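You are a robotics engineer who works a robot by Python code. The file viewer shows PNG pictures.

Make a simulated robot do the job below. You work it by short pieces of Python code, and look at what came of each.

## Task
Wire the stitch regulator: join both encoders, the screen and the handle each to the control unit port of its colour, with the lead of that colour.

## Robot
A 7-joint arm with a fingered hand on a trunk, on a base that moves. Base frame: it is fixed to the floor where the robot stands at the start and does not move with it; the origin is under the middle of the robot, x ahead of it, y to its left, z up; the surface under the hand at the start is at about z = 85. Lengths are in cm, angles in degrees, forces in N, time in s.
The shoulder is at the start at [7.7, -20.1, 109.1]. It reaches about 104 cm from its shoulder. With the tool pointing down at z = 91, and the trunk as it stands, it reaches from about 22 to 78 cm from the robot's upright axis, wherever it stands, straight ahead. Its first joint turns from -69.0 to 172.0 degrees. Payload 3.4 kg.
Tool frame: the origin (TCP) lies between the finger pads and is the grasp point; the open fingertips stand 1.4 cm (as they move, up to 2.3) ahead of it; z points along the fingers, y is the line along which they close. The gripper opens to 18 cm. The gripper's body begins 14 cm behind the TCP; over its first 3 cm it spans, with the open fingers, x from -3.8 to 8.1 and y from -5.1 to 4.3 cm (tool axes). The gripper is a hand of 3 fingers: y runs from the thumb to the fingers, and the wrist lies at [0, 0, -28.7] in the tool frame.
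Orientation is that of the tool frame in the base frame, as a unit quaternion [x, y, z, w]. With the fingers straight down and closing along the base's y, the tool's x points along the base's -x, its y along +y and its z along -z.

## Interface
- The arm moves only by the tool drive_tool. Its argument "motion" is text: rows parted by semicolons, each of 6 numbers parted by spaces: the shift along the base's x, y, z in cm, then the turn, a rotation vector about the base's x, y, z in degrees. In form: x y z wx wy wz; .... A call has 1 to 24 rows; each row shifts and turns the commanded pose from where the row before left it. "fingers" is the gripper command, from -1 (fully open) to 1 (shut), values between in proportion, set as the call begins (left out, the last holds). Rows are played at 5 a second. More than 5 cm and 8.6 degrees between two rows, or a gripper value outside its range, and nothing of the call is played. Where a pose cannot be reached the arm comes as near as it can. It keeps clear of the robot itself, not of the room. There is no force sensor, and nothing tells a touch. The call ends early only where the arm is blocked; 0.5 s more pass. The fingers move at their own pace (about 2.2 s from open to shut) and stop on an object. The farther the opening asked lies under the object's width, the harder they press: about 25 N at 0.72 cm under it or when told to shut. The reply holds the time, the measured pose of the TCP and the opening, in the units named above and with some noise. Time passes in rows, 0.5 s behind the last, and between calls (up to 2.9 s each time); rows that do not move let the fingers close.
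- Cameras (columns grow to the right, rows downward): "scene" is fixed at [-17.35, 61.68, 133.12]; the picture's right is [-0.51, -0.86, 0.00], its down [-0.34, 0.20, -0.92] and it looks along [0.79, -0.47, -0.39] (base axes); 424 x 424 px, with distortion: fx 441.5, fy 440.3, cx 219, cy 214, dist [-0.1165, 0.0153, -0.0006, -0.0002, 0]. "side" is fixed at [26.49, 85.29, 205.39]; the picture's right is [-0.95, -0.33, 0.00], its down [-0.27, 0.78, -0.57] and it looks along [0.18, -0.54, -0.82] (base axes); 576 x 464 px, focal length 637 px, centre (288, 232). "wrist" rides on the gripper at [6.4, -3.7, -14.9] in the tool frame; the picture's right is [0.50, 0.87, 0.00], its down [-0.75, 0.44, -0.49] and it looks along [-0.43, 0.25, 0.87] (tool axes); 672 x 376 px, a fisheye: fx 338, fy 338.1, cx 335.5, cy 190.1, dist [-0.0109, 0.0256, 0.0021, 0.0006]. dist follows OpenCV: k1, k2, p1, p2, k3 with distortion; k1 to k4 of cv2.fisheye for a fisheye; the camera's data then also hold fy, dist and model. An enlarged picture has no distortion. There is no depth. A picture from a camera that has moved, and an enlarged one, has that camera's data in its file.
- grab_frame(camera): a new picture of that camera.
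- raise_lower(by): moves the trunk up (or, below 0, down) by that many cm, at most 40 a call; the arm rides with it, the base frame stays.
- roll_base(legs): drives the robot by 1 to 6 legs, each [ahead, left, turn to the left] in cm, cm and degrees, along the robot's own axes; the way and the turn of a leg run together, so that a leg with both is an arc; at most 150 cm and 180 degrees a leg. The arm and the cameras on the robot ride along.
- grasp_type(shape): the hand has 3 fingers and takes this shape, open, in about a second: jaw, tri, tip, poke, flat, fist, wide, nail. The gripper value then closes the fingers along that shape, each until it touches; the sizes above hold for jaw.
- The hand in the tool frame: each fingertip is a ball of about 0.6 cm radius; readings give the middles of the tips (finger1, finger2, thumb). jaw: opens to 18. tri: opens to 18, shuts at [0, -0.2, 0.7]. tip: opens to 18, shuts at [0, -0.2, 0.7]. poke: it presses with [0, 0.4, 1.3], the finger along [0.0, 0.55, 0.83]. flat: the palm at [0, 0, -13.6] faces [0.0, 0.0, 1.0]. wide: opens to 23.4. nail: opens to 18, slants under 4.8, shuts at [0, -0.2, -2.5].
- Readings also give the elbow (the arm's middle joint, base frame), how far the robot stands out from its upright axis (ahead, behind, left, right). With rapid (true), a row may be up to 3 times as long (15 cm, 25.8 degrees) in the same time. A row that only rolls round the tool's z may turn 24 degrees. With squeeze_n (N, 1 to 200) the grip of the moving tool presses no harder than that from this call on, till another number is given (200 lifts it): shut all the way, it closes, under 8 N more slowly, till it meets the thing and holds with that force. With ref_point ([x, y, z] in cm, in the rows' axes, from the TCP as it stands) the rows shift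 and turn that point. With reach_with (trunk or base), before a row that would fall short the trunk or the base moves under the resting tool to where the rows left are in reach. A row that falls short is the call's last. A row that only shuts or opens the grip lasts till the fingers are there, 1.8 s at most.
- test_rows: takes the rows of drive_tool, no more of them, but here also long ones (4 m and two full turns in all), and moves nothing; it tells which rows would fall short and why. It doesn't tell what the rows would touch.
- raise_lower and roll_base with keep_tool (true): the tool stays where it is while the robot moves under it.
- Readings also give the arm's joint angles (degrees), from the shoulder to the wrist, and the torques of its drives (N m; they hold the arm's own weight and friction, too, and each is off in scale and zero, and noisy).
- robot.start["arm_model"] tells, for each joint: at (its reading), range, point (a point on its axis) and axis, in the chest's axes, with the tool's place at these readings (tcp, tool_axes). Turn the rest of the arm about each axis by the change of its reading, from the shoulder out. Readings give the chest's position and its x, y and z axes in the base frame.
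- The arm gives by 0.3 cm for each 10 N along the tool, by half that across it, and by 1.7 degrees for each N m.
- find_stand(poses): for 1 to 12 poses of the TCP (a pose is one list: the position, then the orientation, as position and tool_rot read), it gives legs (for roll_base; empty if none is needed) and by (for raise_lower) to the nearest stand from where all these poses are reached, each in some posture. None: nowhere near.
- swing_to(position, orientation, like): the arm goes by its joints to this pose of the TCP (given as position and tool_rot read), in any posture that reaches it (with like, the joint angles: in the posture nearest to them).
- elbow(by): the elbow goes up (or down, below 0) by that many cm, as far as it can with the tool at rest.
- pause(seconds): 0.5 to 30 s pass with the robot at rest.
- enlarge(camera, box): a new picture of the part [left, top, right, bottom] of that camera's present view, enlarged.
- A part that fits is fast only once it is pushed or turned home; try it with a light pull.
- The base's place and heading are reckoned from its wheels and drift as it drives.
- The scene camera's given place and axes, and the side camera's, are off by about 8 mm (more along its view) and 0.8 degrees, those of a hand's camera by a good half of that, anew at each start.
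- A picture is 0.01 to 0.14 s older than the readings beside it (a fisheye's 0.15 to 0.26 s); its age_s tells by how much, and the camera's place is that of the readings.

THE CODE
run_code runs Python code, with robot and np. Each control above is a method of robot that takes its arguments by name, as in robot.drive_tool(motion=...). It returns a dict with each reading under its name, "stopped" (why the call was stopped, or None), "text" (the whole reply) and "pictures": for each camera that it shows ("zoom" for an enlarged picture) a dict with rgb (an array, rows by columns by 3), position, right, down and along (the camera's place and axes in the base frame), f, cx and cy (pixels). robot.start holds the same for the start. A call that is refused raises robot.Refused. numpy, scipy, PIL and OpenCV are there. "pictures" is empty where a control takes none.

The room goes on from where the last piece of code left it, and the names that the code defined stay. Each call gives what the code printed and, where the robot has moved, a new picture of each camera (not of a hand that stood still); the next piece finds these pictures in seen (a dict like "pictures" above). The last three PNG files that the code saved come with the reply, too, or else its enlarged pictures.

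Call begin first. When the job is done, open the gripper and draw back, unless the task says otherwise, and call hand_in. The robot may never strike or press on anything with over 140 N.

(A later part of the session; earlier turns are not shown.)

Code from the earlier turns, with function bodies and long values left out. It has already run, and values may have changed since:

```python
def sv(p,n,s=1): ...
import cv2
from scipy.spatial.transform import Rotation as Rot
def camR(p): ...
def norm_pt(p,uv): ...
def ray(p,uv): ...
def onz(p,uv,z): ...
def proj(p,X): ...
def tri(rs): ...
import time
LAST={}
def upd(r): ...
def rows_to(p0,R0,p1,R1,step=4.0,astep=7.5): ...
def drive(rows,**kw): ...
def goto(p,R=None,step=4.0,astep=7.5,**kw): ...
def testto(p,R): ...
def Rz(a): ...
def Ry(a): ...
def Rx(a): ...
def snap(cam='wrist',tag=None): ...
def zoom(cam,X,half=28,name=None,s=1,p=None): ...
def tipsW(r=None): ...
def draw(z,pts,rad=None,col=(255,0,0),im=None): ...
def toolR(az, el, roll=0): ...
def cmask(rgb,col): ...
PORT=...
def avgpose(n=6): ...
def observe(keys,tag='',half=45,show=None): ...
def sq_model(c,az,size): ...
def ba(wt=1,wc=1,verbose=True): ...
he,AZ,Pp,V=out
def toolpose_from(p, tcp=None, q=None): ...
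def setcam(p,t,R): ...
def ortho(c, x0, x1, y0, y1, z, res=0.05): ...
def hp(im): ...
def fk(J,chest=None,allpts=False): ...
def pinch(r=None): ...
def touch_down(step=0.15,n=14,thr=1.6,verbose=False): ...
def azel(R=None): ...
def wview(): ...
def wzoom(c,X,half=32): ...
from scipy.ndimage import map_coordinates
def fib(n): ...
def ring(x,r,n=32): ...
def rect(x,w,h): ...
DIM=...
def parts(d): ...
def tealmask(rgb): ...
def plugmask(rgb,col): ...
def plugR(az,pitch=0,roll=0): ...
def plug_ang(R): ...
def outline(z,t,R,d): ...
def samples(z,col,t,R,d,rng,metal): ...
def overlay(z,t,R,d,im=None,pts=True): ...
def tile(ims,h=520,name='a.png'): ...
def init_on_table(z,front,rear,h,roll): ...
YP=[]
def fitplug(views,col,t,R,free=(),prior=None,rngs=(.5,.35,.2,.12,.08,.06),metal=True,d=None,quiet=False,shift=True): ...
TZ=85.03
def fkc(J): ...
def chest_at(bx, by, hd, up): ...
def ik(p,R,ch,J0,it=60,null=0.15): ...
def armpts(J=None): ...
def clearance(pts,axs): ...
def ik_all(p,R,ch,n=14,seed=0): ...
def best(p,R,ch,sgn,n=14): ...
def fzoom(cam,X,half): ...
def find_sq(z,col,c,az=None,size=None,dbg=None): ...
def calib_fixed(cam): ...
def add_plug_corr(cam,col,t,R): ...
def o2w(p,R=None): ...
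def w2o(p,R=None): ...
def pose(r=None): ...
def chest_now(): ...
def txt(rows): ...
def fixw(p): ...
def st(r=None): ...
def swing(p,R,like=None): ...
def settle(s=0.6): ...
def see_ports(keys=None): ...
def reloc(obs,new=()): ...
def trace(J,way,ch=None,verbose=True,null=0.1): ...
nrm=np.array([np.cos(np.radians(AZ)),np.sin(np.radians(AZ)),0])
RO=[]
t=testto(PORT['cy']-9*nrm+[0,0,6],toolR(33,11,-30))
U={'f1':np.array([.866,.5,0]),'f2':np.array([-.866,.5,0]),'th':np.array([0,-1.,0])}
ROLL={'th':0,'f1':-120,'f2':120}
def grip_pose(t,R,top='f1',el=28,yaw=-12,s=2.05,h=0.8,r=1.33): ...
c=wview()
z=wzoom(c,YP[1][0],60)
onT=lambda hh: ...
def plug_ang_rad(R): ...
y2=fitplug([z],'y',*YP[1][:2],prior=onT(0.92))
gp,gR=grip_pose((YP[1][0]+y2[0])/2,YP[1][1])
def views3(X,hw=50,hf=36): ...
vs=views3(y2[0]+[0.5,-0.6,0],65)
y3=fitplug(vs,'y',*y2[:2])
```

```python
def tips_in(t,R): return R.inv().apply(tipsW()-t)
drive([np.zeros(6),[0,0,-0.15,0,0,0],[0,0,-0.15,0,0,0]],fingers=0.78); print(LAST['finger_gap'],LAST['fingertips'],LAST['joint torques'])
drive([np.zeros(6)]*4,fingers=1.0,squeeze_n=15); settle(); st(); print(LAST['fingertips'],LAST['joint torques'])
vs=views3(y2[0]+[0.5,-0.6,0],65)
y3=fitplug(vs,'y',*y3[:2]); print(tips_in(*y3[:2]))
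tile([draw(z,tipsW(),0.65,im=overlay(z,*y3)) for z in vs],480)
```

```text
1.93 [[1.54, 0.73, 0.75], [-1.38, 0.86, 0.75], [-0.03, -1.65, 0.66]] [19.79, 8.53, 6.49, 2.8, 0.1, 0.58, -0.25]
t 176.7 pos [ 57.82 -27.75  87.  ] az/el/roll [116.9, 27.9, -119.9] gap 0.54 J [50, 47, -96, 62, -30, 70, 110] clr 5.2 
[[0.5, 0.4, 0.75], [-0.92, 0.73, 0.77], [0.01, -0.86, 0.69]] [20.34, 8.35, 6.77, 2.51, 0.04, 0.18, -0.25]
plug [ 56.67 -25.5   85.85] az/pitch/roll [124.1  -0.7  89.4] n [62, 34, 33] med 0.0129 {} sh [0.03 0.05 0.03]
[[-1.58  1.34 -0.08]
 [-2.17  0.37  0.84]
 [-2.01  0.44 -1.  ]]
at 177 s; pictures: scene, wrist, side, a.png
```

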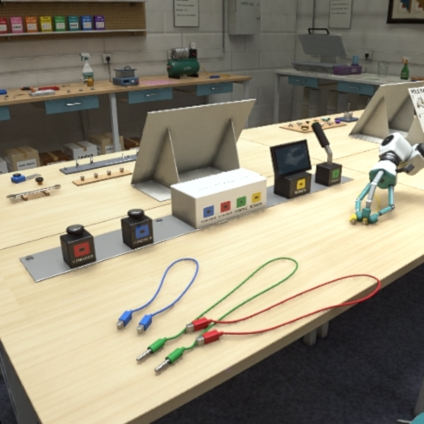

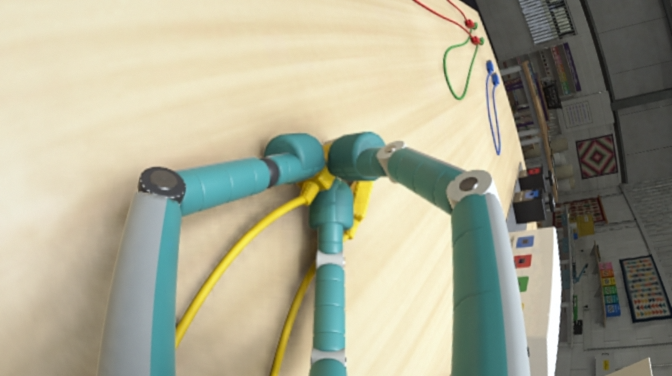

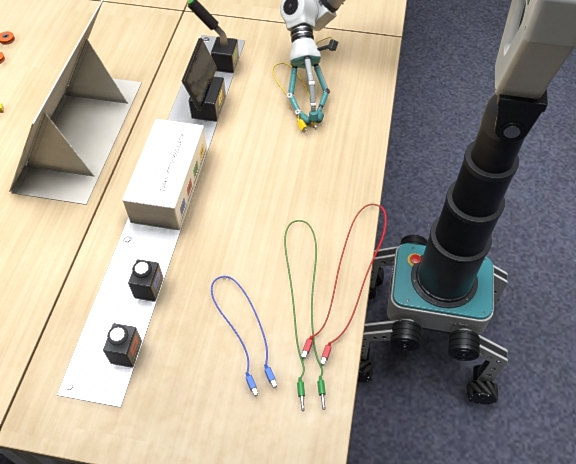

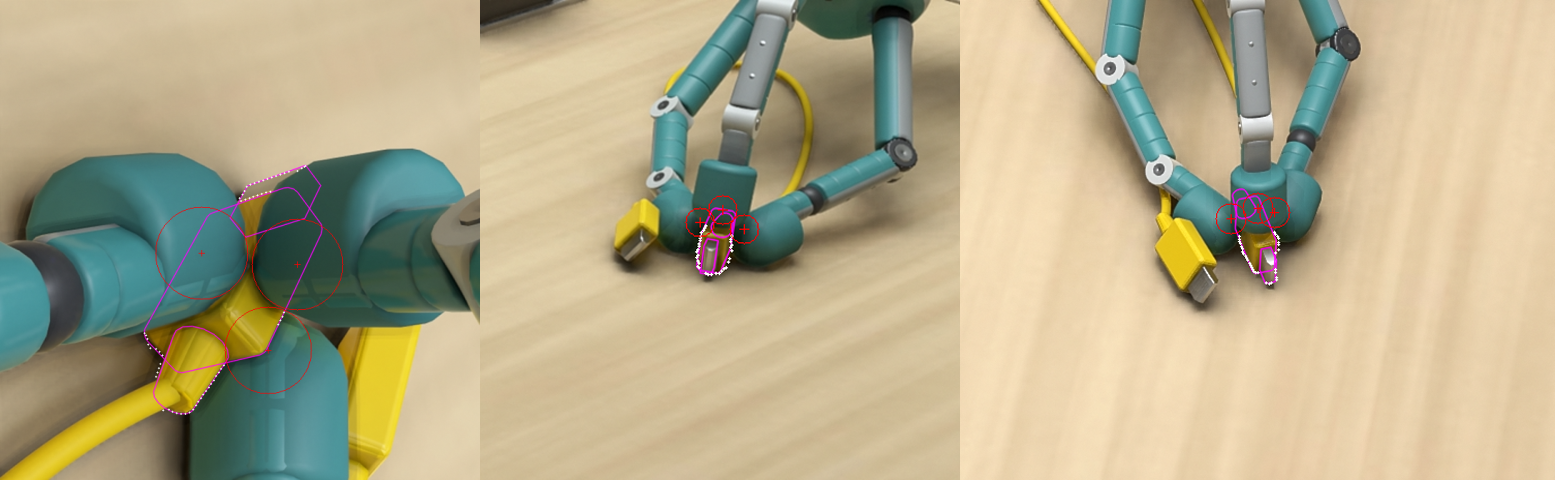

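```python
def totool(z,t,R):
    c={k:v for k,v in z.items() if k!='p0'}; Ri=R.inv(); c['position']=Ri.apply(np.array(z.get('p0',z['position']))-t)
    for k in('right','down','along'): c[k]=Ri.apply(z[k])
    return c
def hand_views(G,hw=62):
    settle(); c=wview(); t,R=c['tool']; X=t+R.apply(G[0]+G[1].apply([-1,0,0]))
    vs=[totool(z,t,R) for z in (wzoom(c,X,hw),fzoom('scene',X,36),fzoom('side',X,39))]
    vs[0]['ws']=2; vs[1]['ws']=vs[2]['ws']=0.06
    return vs,(t,R)
def gdesc(G):
    x=G[1].apply([1,0,0]); 
    print('in hand: origin',G[0],'axis',x,'off-axis %.1f'%np.degrees(np.arccos(x[2])),'tips in plug',np.round(G[1].inv().apply(np.array(LAST['fingertips'])-G[0]),2).tolist())
def crop(im,z,X,rad):
    u=proj(z,X)[0]; h=int(rad*z['f']/((X-z['position'])@z['along'])); M=np.array([[1,0,h-u[0]],[0,1,h-u[1]]],float)
    return cv2.warpAffine(im,np.round(M),(2*h,2*h))
def show(vs,G,col,rad=3.6,h=440,name='a.png',ov=True):
    X=G[0]+G[1].apply([-1,0,0]); ims=[]
    for z in vs:
        u=proj(z,X)[0]; s=h/(2*rad*z['f']/((X-z['position'])@z['along'])); M=np.array([[s,0,h/2-s*u[0]],[0,s,h/2-s*u[1]]])
        im=cv2.warpAffine(z['rgb'],M,(h,h),flags=cv2.INTER_CUBIC)
        if ov:
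            for uu,v in outline(z,G[0],G[1],DIM[col]): cv2.polylines(im,[np.round((uu[v]*s+M[:,2])*16).astype(np.int32)],True,(255,0,255),1,cv2.LINE_AA,4)
            for q in z.get('_S',[]): cv2.circle(im,tuple(np.round(q[4:6]*s+M[:,2]).astype(int).tolist()),1,(255,255,255),-1)
        ims.append(im)
    rows=[np.concatenate((ims[i:i+3]+[ims[0]*0]*2)[:3],1) for i in range(0,len(ims),3)]
    sv(np.concatenate(rows,0),name)
t_,R_=pose(); G=(R_.inv().apply(y3[0]-t_),R_.inv()*y3[1])
drive([[0,0,0.8,0,0,0]]*5); st(); print(LAST['fingertips'])
vs,T_=hand_views(G); G=fitplug(vs,'y',*G)[:2]; gdesc(G); print(plug_ang(T_[1]*G[1])); show(vs,G,'y')
```

```text
t 178.2 pos [ 57.92 -27.64  90.89] az/el/roll [116.7, 28.1, -120.0] gap 0.54 J [52, 51, -96, 68, -32, 69, 114] clr 9.0 
[[0.55, 0.29, 0.72], [-0.92, 0.73, 0.77], [0.01, -0.86, 0.69]]
plug [ 0.12 -0.05  2.73] az/pitch/roll [ 14.7  64.9 -76.7] n [47, 34, 38] med 0.0071 {} sh [0.   0.05 0.16]
in hand: origin [ 0.12 -0.05  2.73] axis [0.41 0.11 0.91] off-axis 25.1 tips in plug [[-1.6, 1.32, -0.09], [-2.11, 0.33, 0.97], [-1.98, 0.39, -0.87]]
[123.2  -3.6  89.8]
at 179 s; pictures: scene, wrist, side, a.png
```

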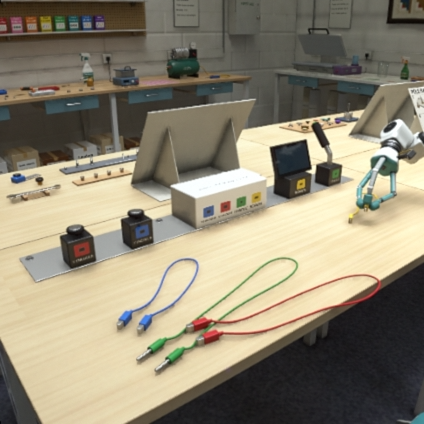

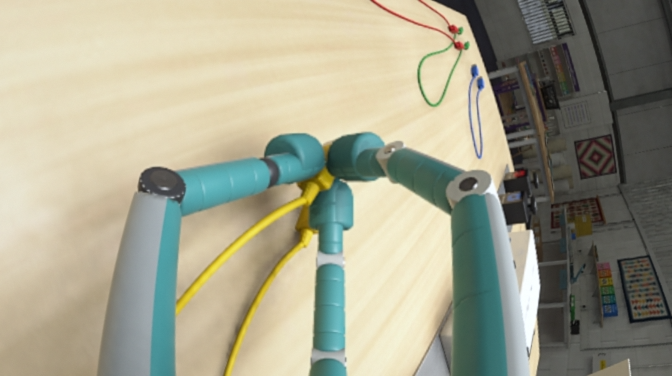

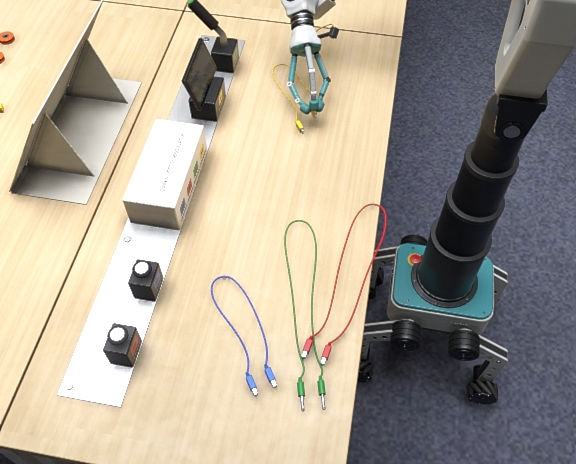

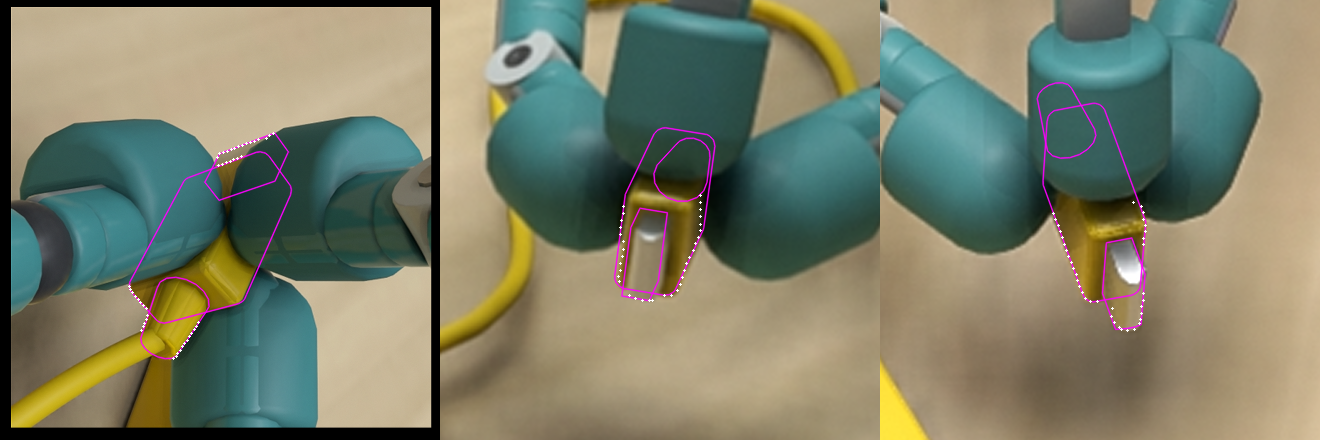

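```python
def samples(z,col,t,R,d,rng,metal):
    if '_m'+col not in z: z['_m'+col]=cv2.GaussianBlur(plugmask(z['rgb'],col).astype(np.float32),(0,0),0.8); z['_t']=cv2.dilate(tealmask(z['rgb']),np.ones((3,3),np.uint8)); z['_f']=cv2.GaussianBlur(z['rgb'].astype(np.float32),(0,0),1.0)
    M,Tm=z['_m'+col],z['_t']; Hh,Ww=M.shape
    ol=outline(z,t,R,d); polys=[u[v].astype(np.float32) for u,v in ol]; S=[]
    pxcm=z['f']/((t-z['position'])@z['along']); N=max(3,int(rng*pxcm)); ss=np.arange(-N,N+1)
    metfront=(np.array(z['position'])-t)@R.apply([1,0,0])>0
    for k,(u,v) in enumerate(ol):
        if k==2 and not metal: continue
        cen=u[v].mean(0); acc=0
        blockers=[m for m in range(3) if m!=k and (m!=2 or metfront) and not(k==2 and metfront)]
        for i,j in zip(v,np.roll(v,-1)):
            e=u[j]-u[i]; l=np.linalg.norm(e)
            if l<1e-6: continue
            n=np.array([e[1],-e[0]])/l
            if n@(u[i]-cen)<0: n=-n
            sp=max(0.06*pxcm,1.8)
            while acc<l:
                s=acc/l; acc+=sp; q=u[i]+s*e
                if not(N+4<q[0]<Ww-N-5 and N+4<q[1]<Hh-N-5): continue
                if any(cv2.pointPolygonTest(polys[m],(float(q[0]),float(q[1])),True)>-1.5 for m in blockers): continue
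                L=q+ss[:,None]*n
                if k<2:
                    pr=map_coordinates(M,[L[:,1],L[:,0]],order=1); ix=np.where((pr[:-1]>=.5)&(pr[1:]<.5))[0]
                    if not len(ix): continue
                    a=ix[np.argmin(abs(ss[ix]))]; off=ss[a]+(pr[a]-.5)/(pr[a]-pr[a+1])
                else:
                    pr=np.array([map_coordinates(z['_f'][...,c],[L[:,1],L[:,0]],order=1) for c in range(3)]); g=np.linalg.norm(np.diff(pr,axis=1),axis=0)
                    a=np.argmax(g)
                    if g[a]<5 or a==0 or a==len(g)-1: continue
                    off=ss[a]+.5+0.5*(g[a-1]-g[a+1])/(g[a-1]-2*g[a]+g[a+1]-1e-9)
                w=q+off*n; bad=False
                for e_ in (0,1.5,max(3,0.07*pxcm)):
                    w2=np.clip(np.round(w+e_*n).astype(int),0,[Ww-1,Hh-1]); bad|=bool(Tm[w2[1],w2[0]])
                if bad: continue
                if 'skip' in z and z['skip'][int(w[1]),int(w[0])]: continue
                S.append((k,i,j,s,w[0],w[1],n[0],n[1],pxcm))
            acc-=l
    return np.array(S).reshape(-1,9)
def tealmask(rgb):
    h=cv2.cvtColor(cv2.GaussianBlur(rgb,(3,3),0),cv2.COLOR_RGB2HSV)
    return cv2.morphologyEx(((h[...,0]>=77)&(h[...,0]<=99)&(h[...,1]>45)|(h[...,2]<28)).astype(np.uint8),cv2.MORPH_OPEN,np.ones((3,3),np.uint8))
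for z in vs: z.pop('_my',None)
HV=list(vs)
def tool_for(G,t,R): Rt=R*G[1].inv(); return t-Rt.apply(G[0]),Rt
def port_R(G,Rt_hint,pitch=0,yaw=0):
    c=[plugR(AZ+yaw,pitch,r) for r in (0,180)]
    return min(c,key=lambda R:(R*G[1].inv()*Rt_hint.inv()).magnitude())
Rp=port_R(G,toolR(33,11,-30)); pi_,Ri_=tool_for(G,PORT['dy'],Rp); print(pi_,azel(Ri_))
ch=chest_now()
for k in ('dy','cy'): print([s for s in ik_all(*tool_for(G,PORT[k]-2*nrm,Rp),ch,30) if s[2][5]>0][:5])
zs=[fzoom('scene',YP[0][0],36),fzoom('side',YP[0][0]+[3,-8,0],60)]; tile([z['rgb'] for z in zs],450)
```

```text
[ 79.24 -25.29  89.69] (np.float64(32.6), np.float64(5.6), np.float64(-26.8))
[(18, np.float64(2.8), [-3, 21, -26, 89, 17, 7, 154]), (47, np.float64(1.4), [8, 38, -44, 97, 97, 16, 92]), (47, np.float64(1.3), [18, 44, -59, 97, 101, 26, 96]), (48, np.float64(1.2), [30, 47, -78, 96, 105, 36, 101]), (48, np.float64(1.1), [42, 47, -95, 96, 110, 45, 105])]
[(16, np.float64(2.7), [-3, -5, -24, 80, -9, 5, 156]), (46, np.float64(2.6), [16, 23, -54, 92, 118, 25, 64]), (45, np.float64(2.2), [26, 26, -69, 92, 119, 36, 73]), (40, np.float64(2.1), [9, 17, -41, 92, 123, 15, 50]), (42, np.float64(1.9), [35, 28, -83, 92, 122, 45, 81])]
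at 179 s; pictures: a.png
```

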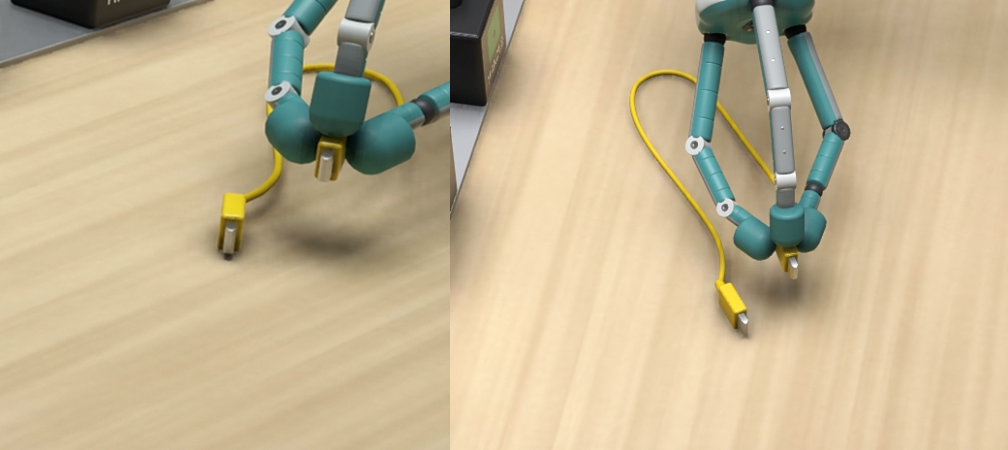

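```python
G=fitplug(HV,'y',*G)[:2]; gdesc(G)
settle(10)
vs2,T_=hand_views(G); G2=fitplug(vs2,'y',*G)[:2]; gdesc(G2); print(plug_ang(T_[1]*G2[1]),LAST['fingertips'])
show(HV+vs2,G2,'y',rad=2.8)
```

```text
plug [ 0.1  -0.06  2.73] az/pitch/roll [ 14.7  65.7 -76.9] n [55, 66, 74] med 0.0076 {} sh [0.   0.12 0.16]
in hand: origin [ 0.1  -0.06  2.73] axis [0.4  0.1  0.91] off-axis 24.3 tips in plug [[-1.62, 1.32, -0.08], [-2.11, 0.32, 0.98], [-1.98, 0.39, -0.86]]
plug [ 0.09 -0.06  2.73] az/pitch/roll [ 14.7  65.8 -76.9] n [55, 70, 75] med 0.0084 {} sh [0.   0.11 0.16]
in hand: origin [ 0.09 -0.06  2.73] axis [0.4  0.1  0.91] off-axis 24.2 tips in plug [[-1.62, 1.33, -0.08], [-2.11, 0.32, 0.98], [-1.98, 0.39, -0.86]]
[123.   -4.5  89.5] [[0.55, 0.29, 0.72], [-0.92, 0.73, 0.77], [0.01, -0.86, 0.69]]
at 189 s; pictures: scene, wrist, side, a.png
```

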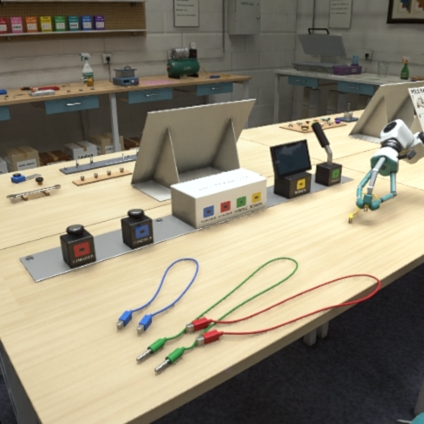

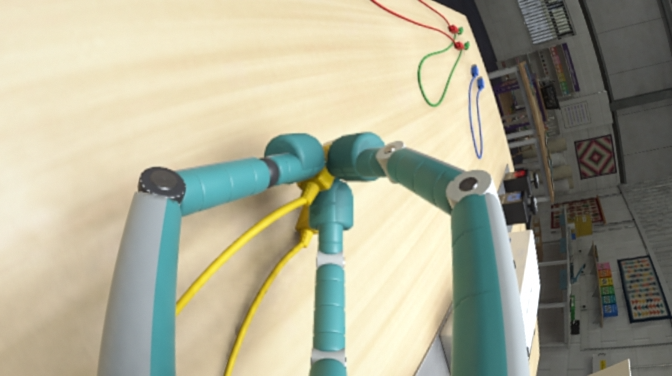

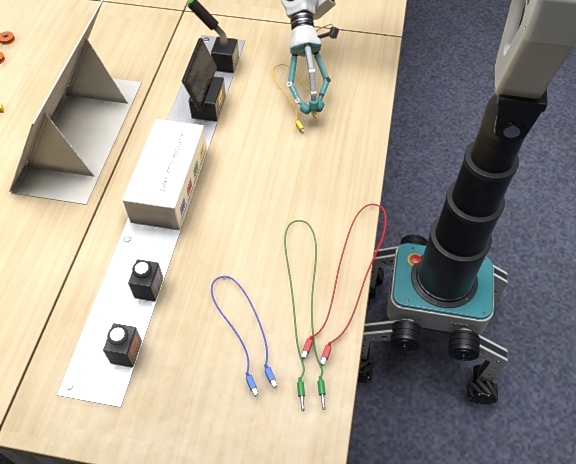

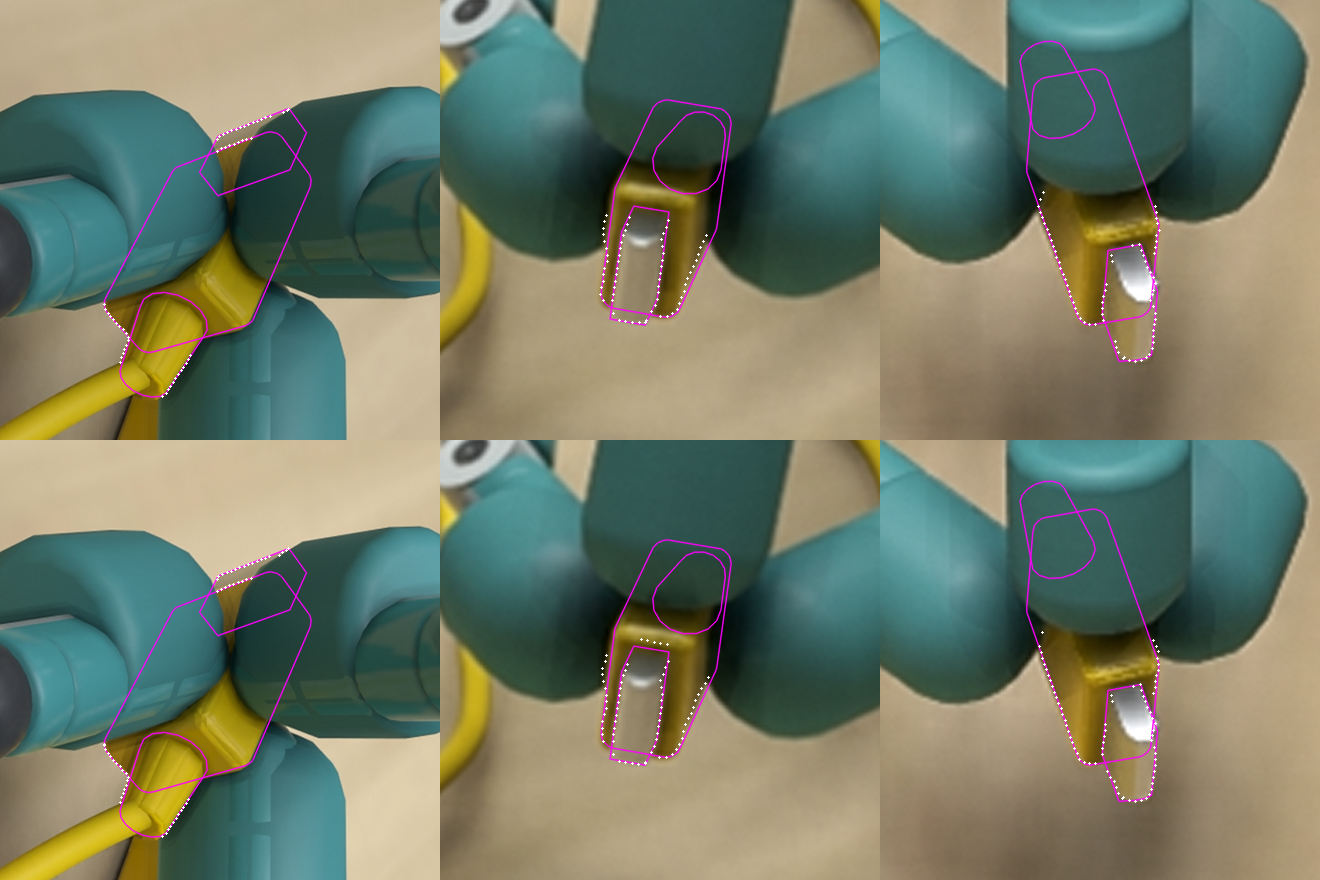

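```python
G=G2
t_,R_=pose(); pl=(t_+R_.apply(G[0]),R_*G[1]); print(pl[0])
tgt=np.array([55.6,-26.6,TZ+0.97])
goto(*tool_for(G,tgt+[0,0,1],plugR(126,0,90)),step=1.2); goto(*tool_for(G,tgt,plugR(126,0,90)),step=0.5); print(LAST['joint torques'])
drive([np.zeros(6),[0,0,0.15,0,0,0],[0,0,0.15,0,0,0]],fingers=0.69); settle(); st()
vs=views3(tgt+[0.5,-0.6,0],65)
y3=fitplug(vs,'y',tgt,plugR(126,0,90)); print(tips_in(*y3[:2]))
show(vs,y3,'y')
```

```text
[ 56.71 -25.51  89.65]
[20.15, 8.06, 6.45, 2.59, 0.32, 0.62, -0.27]
t 194.0 pos [ 56.82 -28.77  87.37] az/el/roll [120.1, 23.7, -118.9] gap 2.82 J [49, 45, -96, 56, -28, 78, 107] clr 3.9 
plug [ 55.58 -26.57  85.86] az/pitch/roll [128.2   0.1  90.1] n [177, 107, 106] med 0.0098 {} sh [0.04 0.01 0.03]
[[-1.    3.09 -0.19]
 [-2.47  0.21  1.37]
 [-2.03  0.3  -2.05]]
at 194 s; pictures: scene, wrist, side, a.png
```

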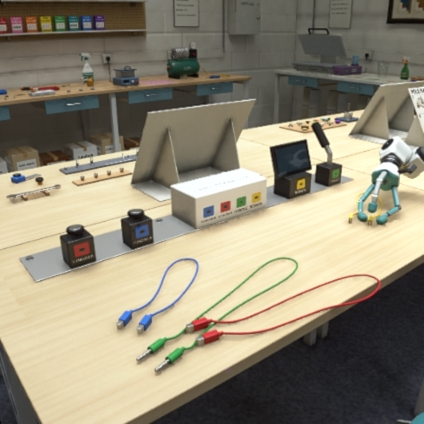

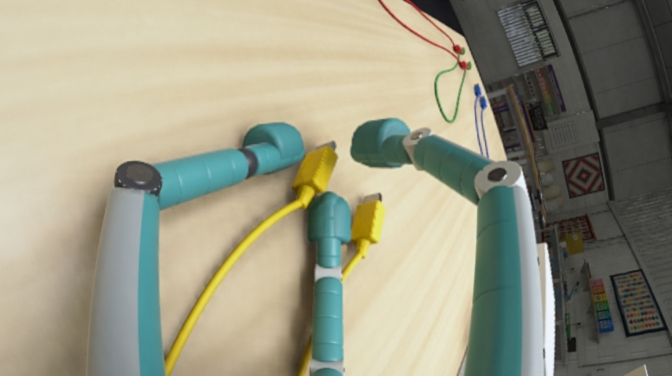

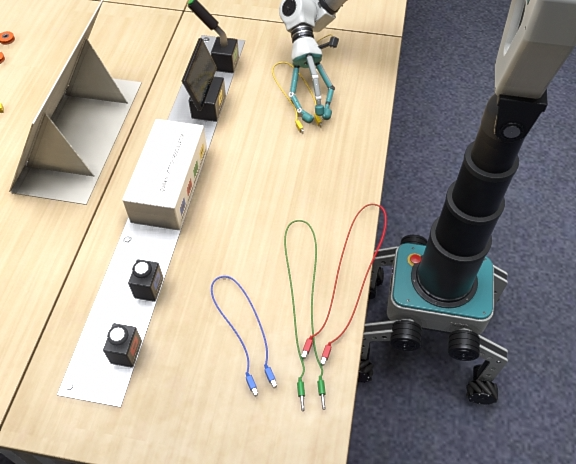

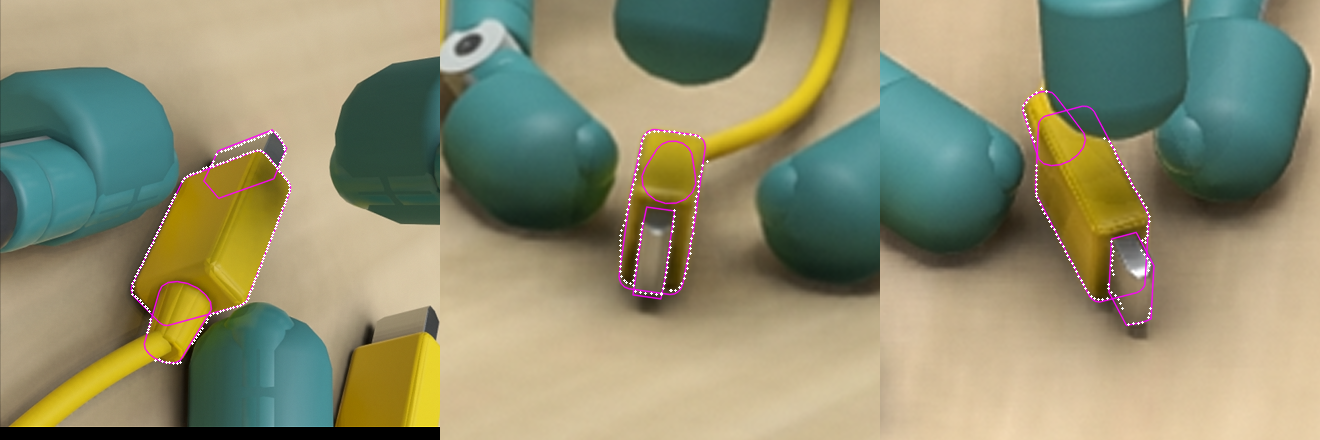

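```python
TZ=85.0
gp,gR=grip_pose(*y3[:2],el=26,yaw=-21,s=1.95,h=0.8)
left=Rz(plug_ang(y3[1])[0]).apply([0,1,0]); gp=gp+0.1*left
goto(gp+[0,0,0.5],gR,astep=3); settle(); print(tips_in(*y3[:2]))
drive([np.zeros(6),[0,0,-0.2,0,0,0],[0,0,-0.2,0,0,0]],fingers=0.78); print(LAST['joint torques'],tipsW()[:,2]-TZ)
drive([np.zeros(6)]*4,fingers=1.0,squeeze_n=20); print(LAST['fingertips'],LAST['joint torques'])
t_,R_=pose(); G=(R_.inv().apply(y3[0]-t_),R_.inv()*y3[1])
drive([[0,0,0.8,0,0,0]]*5); st()
vs,T_=hand_views(G); G=fitplug(vs,'y',*G)[:2]; gdesc(G); print(plug_ang(T_[1]*G[1])); show(vs,G,'y',rad=3)
Rp=port_R(G,toolR(33,11,-30)); print(azel(tool_for(G,PORT['dy'],Rp)[1]))
```

```text
[[-0.88  2.97  0.4 ]
 [-2.78  0.17  1.61]
 [-1.59  0.2  -1.63]]
[17.32, 9.8, 6.76, 3.61, -0.04, 0.46, -0.28] [2.46 0.99 0.98]
[[0.62, 0.34, 0.48], [-0.77, 0.47, 0.58], [0.0, -1.01, 0.65]] [17.87, 10.0, 6.76, 3.02, 0.04, 0.3, -0.3]
t 200.7 pos [ 56.94 -28.53  90.85] az/el/roll [107.0, 26.0, -120.1] gap 1.36 J [47, 58, -93, 77, -26, 59, 114] clr 8.0 
plug [ 0.15 -0.29  2.4 ] az/pitch/roll [ 11.3  68.1 -72.8] n [62, 53, 64] med 0.0091 {} sh [0.   0.09 0.21]
in hand: origin [ 0.15 -0.29  2.4 ] axis [0.37 0.07 0.93] off-axis 21.9 tips in plug [[-1.67, 1.28, 0.12], [-1.97, 0.25, 0.89], [-1.73, 0.17, -0.76]]
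[113.7  -4.9  90.3]
(np.float64(29.2), np.float64(6.3), np.float64(-27.3))
at 201 s; pictures: scene, wrist, side, a.png
```

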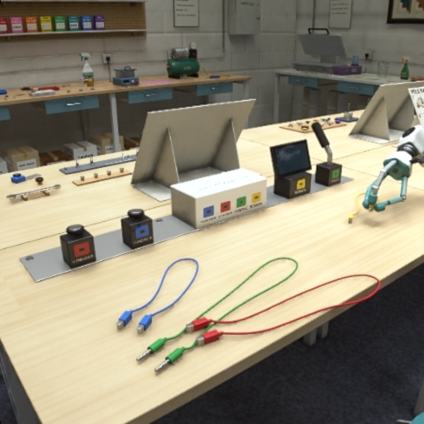

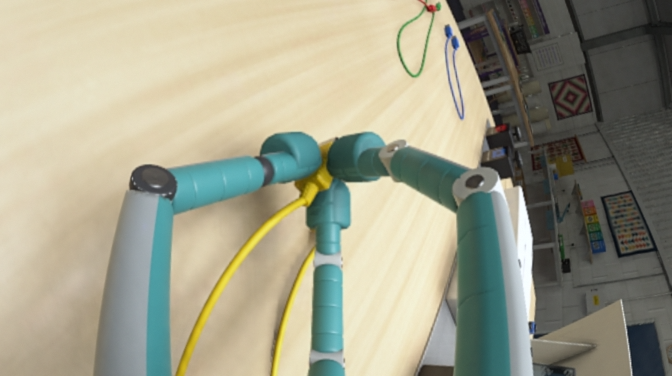

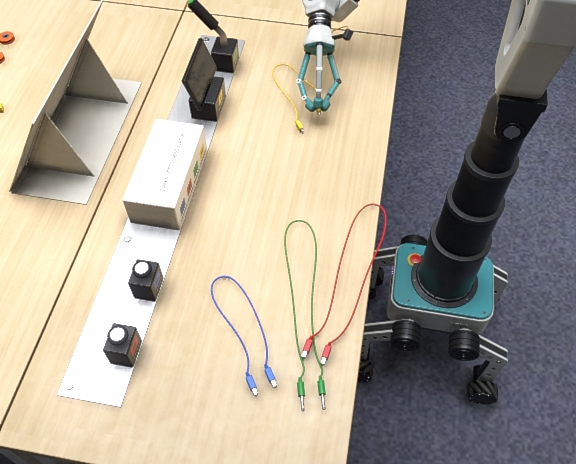

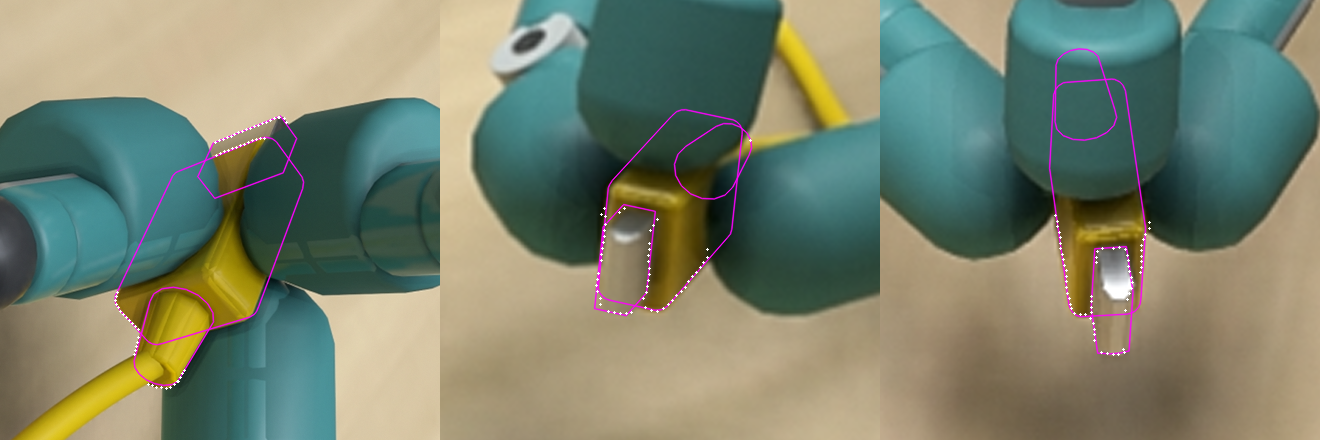

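```python
def cart_path(way,step=3,astep=6,start=None):
    p0,R0=start or pose(); out=[(p0,R0)]
    for p1,R1 in way:
        for row in rows_to(p0,R0,p1,R1,step,astep):
            p0=p0+row[:3];R0=Rot.from_rotvec(row[3:],degrees=True)*R0; out.append((p0,R0))
    return out
def self_motion(p,R,ch,J,span=40,stepd=5):
    # postures that keep the tool where it is, going both ways from J
    cp,C=ch; out=[]
    J,e,m,pts,axs=ik(p,R,ch,J,15,0)
    if e>0.15: return out
    out.append((J,m,clearance(pts,axs),pts))
    for sg in(1,-1):
        Jc=J.copy(); prev=None
        for k in range(span):
            pp,RR,pts,axs=fkc(Jc); n=np.linalg.svd(np.r_[np.cross(axs,pp-pts).T/30,axs.T])[2][-1]
            if prev is None: n=n*sg*np.sign(n[2] if abs(n[2])>1e-3 else n[4])
            elif n@prev<0: n=-n
            prev=n; Jc,e,m,pts,axs=ik(p,R,ch,Jc+n*stepd/abs(n).max(),4,0)
            if e>0.15 or m<3: break
            out.append((Jc,m,clearance(pts,axs),pts))
    return out
def plan(path,J0=None,ch=None,goal=None,minclr=1.0,maxjump=22):
    ch=ch or chest_now(); J0=np.array(LAST['joint angles'] if J0 is None else J0,float)
    layers=[[(J0,0.,None,99,99)]]
    for i,(p,R) in enumerate(path[1:]):
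        prev=layers[-1]; cand=[]
        for seed in sorted(prev,key=lambda a:a[1])[::max(1,len(prev)//3)][:4]:
            if cand and min(abs(seed[0]-c[0]).max() for c in cand)<14: continue
            cand+=self_motion(p,R,ch,seed[0],span=22,stepd=7)
        PJ=np.array([a[0] for a in prev]);PC=np.array([a[1] for a in prev]); lay=[]
        for J,m,cl,pts in cand:
            if cl<minclr or pts[3][2]<100: continue
            d=abs(PJ-J); c=PC+(d**2).sum(1)/100+np.where(d.max(1)>maxjump,1e6,0); k=np.argmin(c)
            if c[k]>1e5: continue
            lay.append((J,c[k]+(max(0,30-m)/10)**2+max(0,5-cl)**2*0.5+(max(0,25-abs(J[5]))/12)**2,k,m,cl))
        if not lay: print('no way at',i,'of',len(path)); return None
        layers.append(lay)
    fin=layers[-1]; sc_=[a[1]+(goal(a[0]) if goal else 0) for a in fin]; k=int(np.argmin(sc_)); out=[]
    for lay in layers[::-1]:
        out.append(lay[k]); k=lay[k][2]
    out=out[::-1]; print('cost %.0f'%min(sc_),'margin %.0f'%min(a[3] for a in out),'clr %.1f end %.1f'%(min(a[4] for a in out),out[-1][4]),'endJ',np.round(out[-1][0]).astype(int).tolist())
    return [a[0] for a in out]
capup=lambda J:0 if (J[5]>25 and J[4]>100) else 200
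Rp=port_R(G,toolR(33,11,-30),pitch=-1.5)
pa,Ra=tool_for(G,PORT['dy']-3.5*nrm,Rp)
t0=time.time()
path=cart_path([(np.array([59,-27,94.]),toolR(100,22,-110)),(np.array([68,-27,93.]),toolR(55,12,-55)),(pa+[-2,0,2],Ra),(pa,Ra)])
JJ=plan(path,goal=capup); print(time.time()-t0)
if JJ: print(np.round(JJ).astype(int))
```

```text
cost 22 margin 34 clr 2.3 end 2.3 endJ [31, 47, -80, 100, 116, 40, 92]
2.3769471645355225
[[  47   57  -93   77  -26   60  114]
 [  51   58  -99   78  -20   57  114]
 [  55   58 -106   81  -13   55  115]
 [  60   59 -113   84   -6   52  115]
 [  58   59 -112   84   -2   51  116]
 [  56   59 -111   84    2   50  117]
 [  54   60 -110   85    6   49  118]
 [  53   60 -109   86   10   48  118]
 [  51   60 -107   87   14   46  119]
 [  49   61 -106   89   19   44  119]
 [  47   61 -104   91   23   42  120]
 [  45   61 -103   93   28   40  119]
 [  43   62 -100   95   33   37  119]
 [  41   62  -98   97   39   34  118]
 [  43   62 -100  100   50   33  113]
 [  44   62 -102  103   60   31  108]
 [  44   62 -100  106   70   29  103]
 [  41   63  -94  108   79   26   99]
 [  37   61  -90  108   85   27   96]
 [  38   60  -91  108   93   30   94]
 [  34   58  -86  108   98   32   92]
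 [  33   56  -85  108  104   34   90]
 [  33   54  -83  107  109   37   89]
 [  32   52  -82  107  114   40   89]
 [  31   50  -80  106  119   42   88]
 [  31   47  -80  100  116   40   92]]
at 201 s; pictures: none, as the robot has not moved
```

```python
def follow(path,JJ,i0,i1,every=4):
    idx=list(range(i0+every,i1,every))+[i1]
    for i in idx:
        r=swing(*path[i],like=JJ[i]); dj=np.abs(np.array(r['joint angles'])-JJ[i]).max()
        if r['stopped'] or dj>15 or np.linalg.norm(pose()[0]-path[i][0])>0.8: print('OFF at',i,dj,r['stopped']); st(); return False
    st(); return True
HV=list(vs)
follow(path,JJ,0,11); vs,T_=hand_views(G); HV+=vs; G1=fitplug(vs,'y',*G)[:2]; gdesc(G1)
follow(path,JJ,11,17,3); vs,T_=hand_views(G); HV+=vs; G1=fitplug(vs,'y',*G1)[:2]; gdesc(G1)
show(HV[3:],G1,'y',rad=3.2)
```

```text
t 204.7 pos [ 64.07 -27.    93.32] az/el/roll [75.4, 10.8, -78.9] gap 1.42 J [43, 62, -100, 93, 26, 39, 121] clr 6.4 
plug [ 0.15 -0.28  2.37] az/pitch/roll [ 14.1  67.6 -76.1] n [52, 96, 90] med 0.0129 {} sh [0.   0.03 0.12]
in hand: origin [ 0.15 -0.28  2.37] axis [0.37 0.09 0.92] off-axis 22.4 tips in plug [[-1.62, 1.29, 0.15], [-1.9, 0.24, 0.93], [-1.85, 0.12, -0.91]]
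t 208.0 pos [ 68.06 -27.14  92.96] az/el/roll [55.0, 12.0, -54.7] gap 1.39 J [37, 63, -90, 109, 78, 25, 98] clr 8.0 
plug [ 0.07 -0.21  2.46] az/pitch/roll [ 10.8  68.4 -75. ] n [51, 90, 98] med 0.0118 {} sh [0.   0.08 0.18]
in hand: origin [ 0.07 -0.21  2.46] axis [0.36 0.07 0.93] off-axis 21.6 tips in plug [[-1.71, 1.31, 0.07], [-2.02, 0.24, 0.9], [-1.92, 0.29, -0.91]]
at 209 s; pictures: scene, wrist, side, a.png
```

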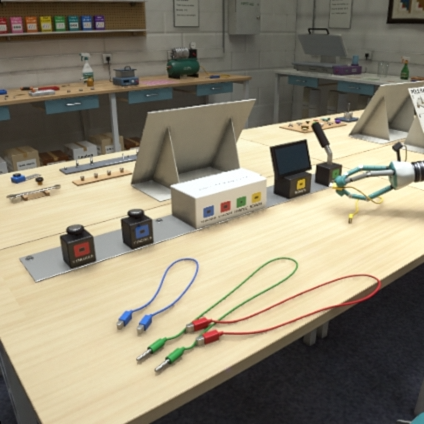

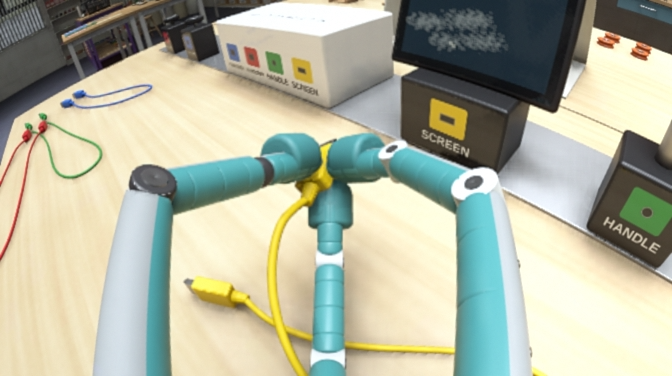

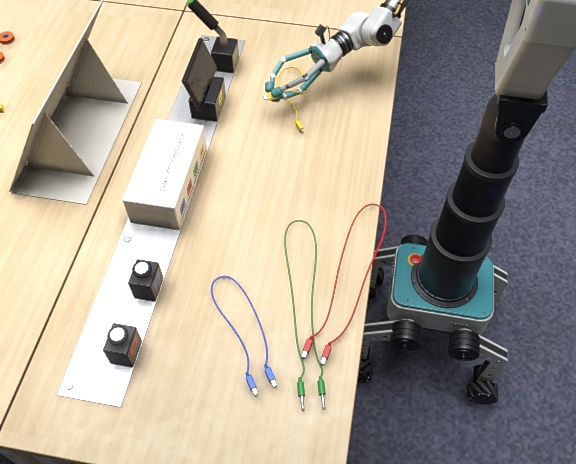

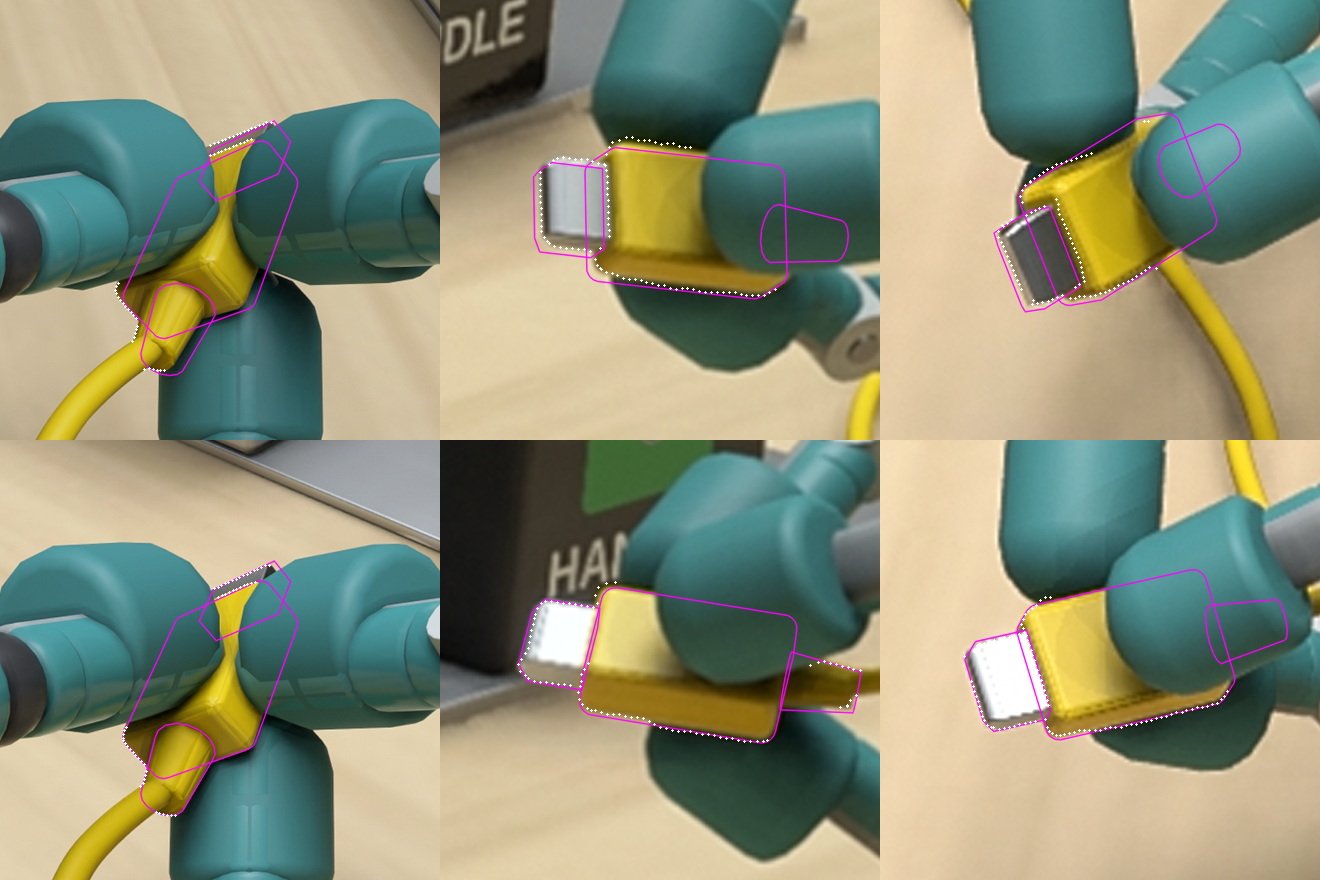

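```python
G=G1
follow(path,JJ,17,23,3); print(LAST['joint torques'])
follow(path,JJ,23,25,1); print(LAST['joint torques'])
def port_frame(k): return PORT[k],Rz(AZ)
def measure(G,col,k,rad=3.4,hw=70,showit=True,rngs=(.4,.25,.15,.12,.08,.06)):
    settle(); c=wview(); t,R=c['tool']; X=t+R.apply(G[0]+G[1].apply([-.6,0,0]))
    vs=[wzoom(c,X,hw),fzoom('scene',X,36),fzoom('side',X,39)]
    vs[0]['ws']=0.05; vs[1]['ws']=vs[2]['ws']=0.3
    for z in vs:   # keep the patch of the plug's own colour out of the outline search
        m=np.zeros(z['rgb'].shape[:2],np.uint8); cv2.fillConvexPoly(m,np.round(proj(z,sq_model(PORT[k],AZ,(3.55,2.95)))).astype(np.int32),1); z['skip']=m>0
    pl=fitplug(vs,col,t+R.apply(G[0]),R*G[1],rngs=rngs,quiet=True)[:2]
    sh=vs[0]['position']-vs[0]['p0']; t2=t+sh
    Gn=(R.inv().apply(pl[0]-t2),R.inv()*pl[1])
    Rp_=Rz(AZ).inv(); tip=Rp_.apply(pl[0]+pl[1].apply([DIM[col]['Lm'],0,0])-PORT[k]); a=plug_ang(Rp_*pl[1]); a[2]=(a[2]+90)%180-90
    print('tip vs port (in,left,up)',tip,'yaw/pitch/roll',a,'| G',Gn[0],Gn[1].apply([1,0,0]),'n',[len(z['_S']) for z in vs],'sh',sh,[round(float(np.linalg.norm(z['position']-z['p0'])),2) for z in vs[1:]])
    if showit:
        for z in vs:
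            z['rgb']=z['rgb'].copy(); d=DIM[col]
            cv2.polylines(z['rgb'],[np.round(proj(z,sq_model(PORT[k],AZ,(d['Wm'],d['Hm'])))*16).astype(np.int32)],True,(0,255,255),1,cv2.LINE_AA,4)
        show(vs,(pl[0]+pl[1].apply([0,0,0]),pl[1]),col,rad=rad)
    return Gn,pl,tip,a
G,pl,tip,ang=measure(G,'y','dy',rad=5.5)
```

```text
t 210.9 pos [ 73.16 -25.81  91.68] az/el/roll [32.9, 7.5, -30.7] gap 1.38 J [30, 52, -80, 108, 114, 39, 87] clr 4.6 
[15.03, 8.54, 6.95, 7.23, -1.14, 0.53, -0.35]
t 212.6 pos [ 76.   -25.46  89.42] az/el/roll [29.4, 7.8, -26.8] gap 1.38 J [30, 48, -77, 101, 115, 39, 91] clr 2.5 
[16.08, 7.8, 7.19, 7.02, -1.15, 0.56, -0.32]
tip vs port (in,left,up) [-2.61  0.24 -0.15] yaw/pitch/roll [ 1.7 -1.8 -0.6] | G [ 0.09 -0.25  2.36] [0.34 0.06 0.94] n [44, 43, 92] sh [-0.04  0.13  0.02] [0.03, 0.03]
at 213 s; pictures: scene, wrist, side, a.png
```

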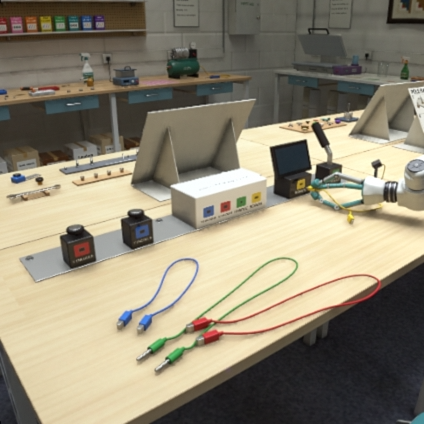

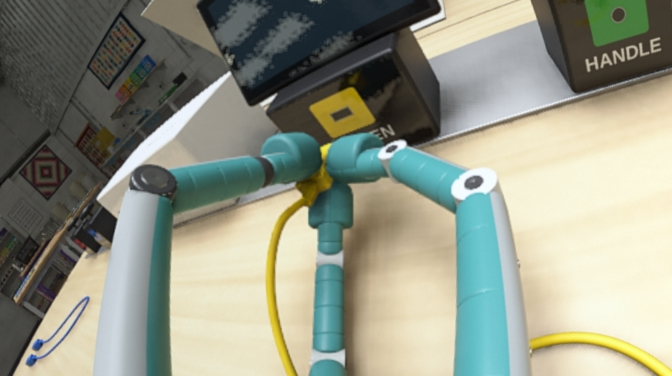

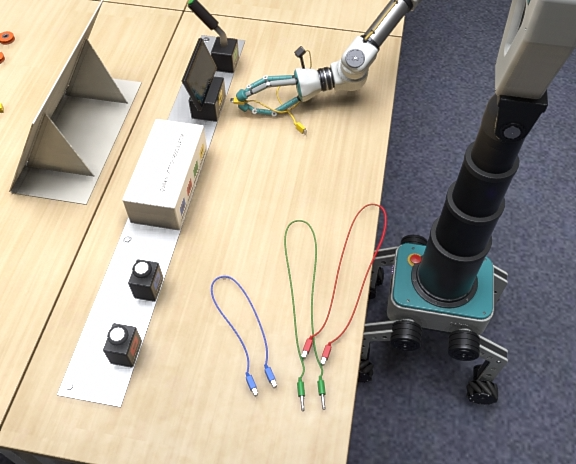

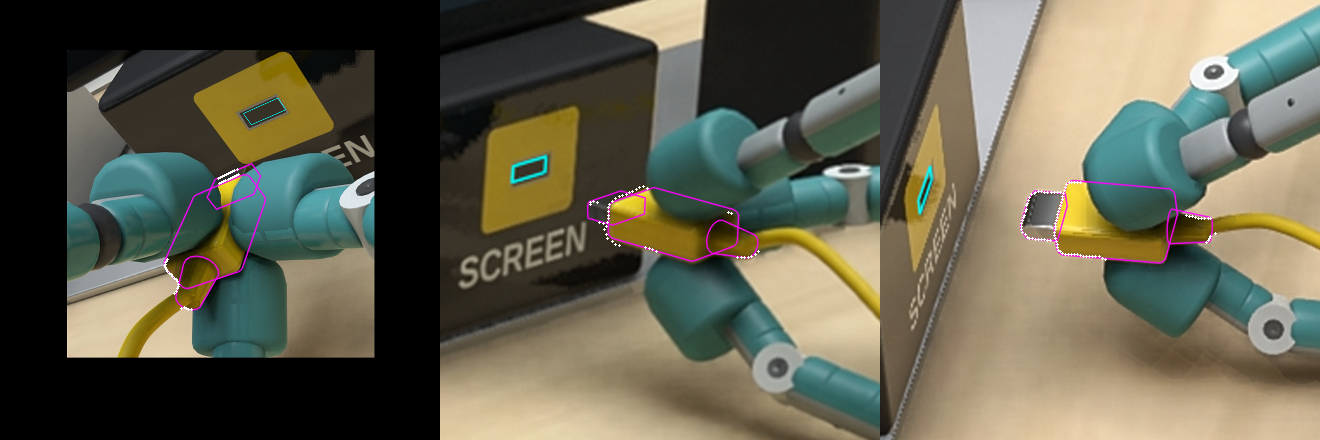

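```python
def move_plug(pl,col,k,depth,left=0,up=0,yaw=0,pitch=0,roll=0,step=0.8,turn=True):
    # bring the plug's tip to (depth,left,up) in the port's frame
    a=plug_ang(Rz(AZ).inv()*pl[1]); r0=0 if abs(a[2])<90 else 180
    if DIM[col].get('round'): r0=a[2]
    Rd=plugR(AZ+yaw,pitch,r0+roll) if turn else pl[1]; tipd=PORT[k]+Rz(AZ).apply([depth,left,up]); td=tipd-Rd.apply([DIM[col]['Lm'],0,0])
    p0,R0=pose(); dR=Rd*pl[1].inv(); p1=td+dR.apply(p0-pl[0])
    drive(rows_to(p0,R0,p1,dR*R0,step,2)); return td,Rd
move_plug(pl,'y','dy',-0.55,pitch=-1.2); st()
G,pl,tip,ang=measure(G,'y','dy',rad=3.6); print(LAST['joint torques'])
```

```text
t 214.5 pos [ 77.96 -25.38  89.64] az/el/roll [27.7, 6.9, -26.3] gap 1.38 J [30, 45, -76, 98, 116, 39, 92] clr 2.2 
tip vs port (in,left,up) [-0.5  -0.21 -0.24] yaw/pitch/roll [-1.  -1.2  0.1] | G [-0.   -0.16  2.57] [0.36 0.07 0.93] n [23, 19, 79] sh [-0.09 -0.05 -0.07] [0.03, 0.03]
[16.1, 7.62, 7.02, 7.2, -1.22, 0.46, -0.29]
at 215 s; pictures: scene, wrist, side, a.png
```

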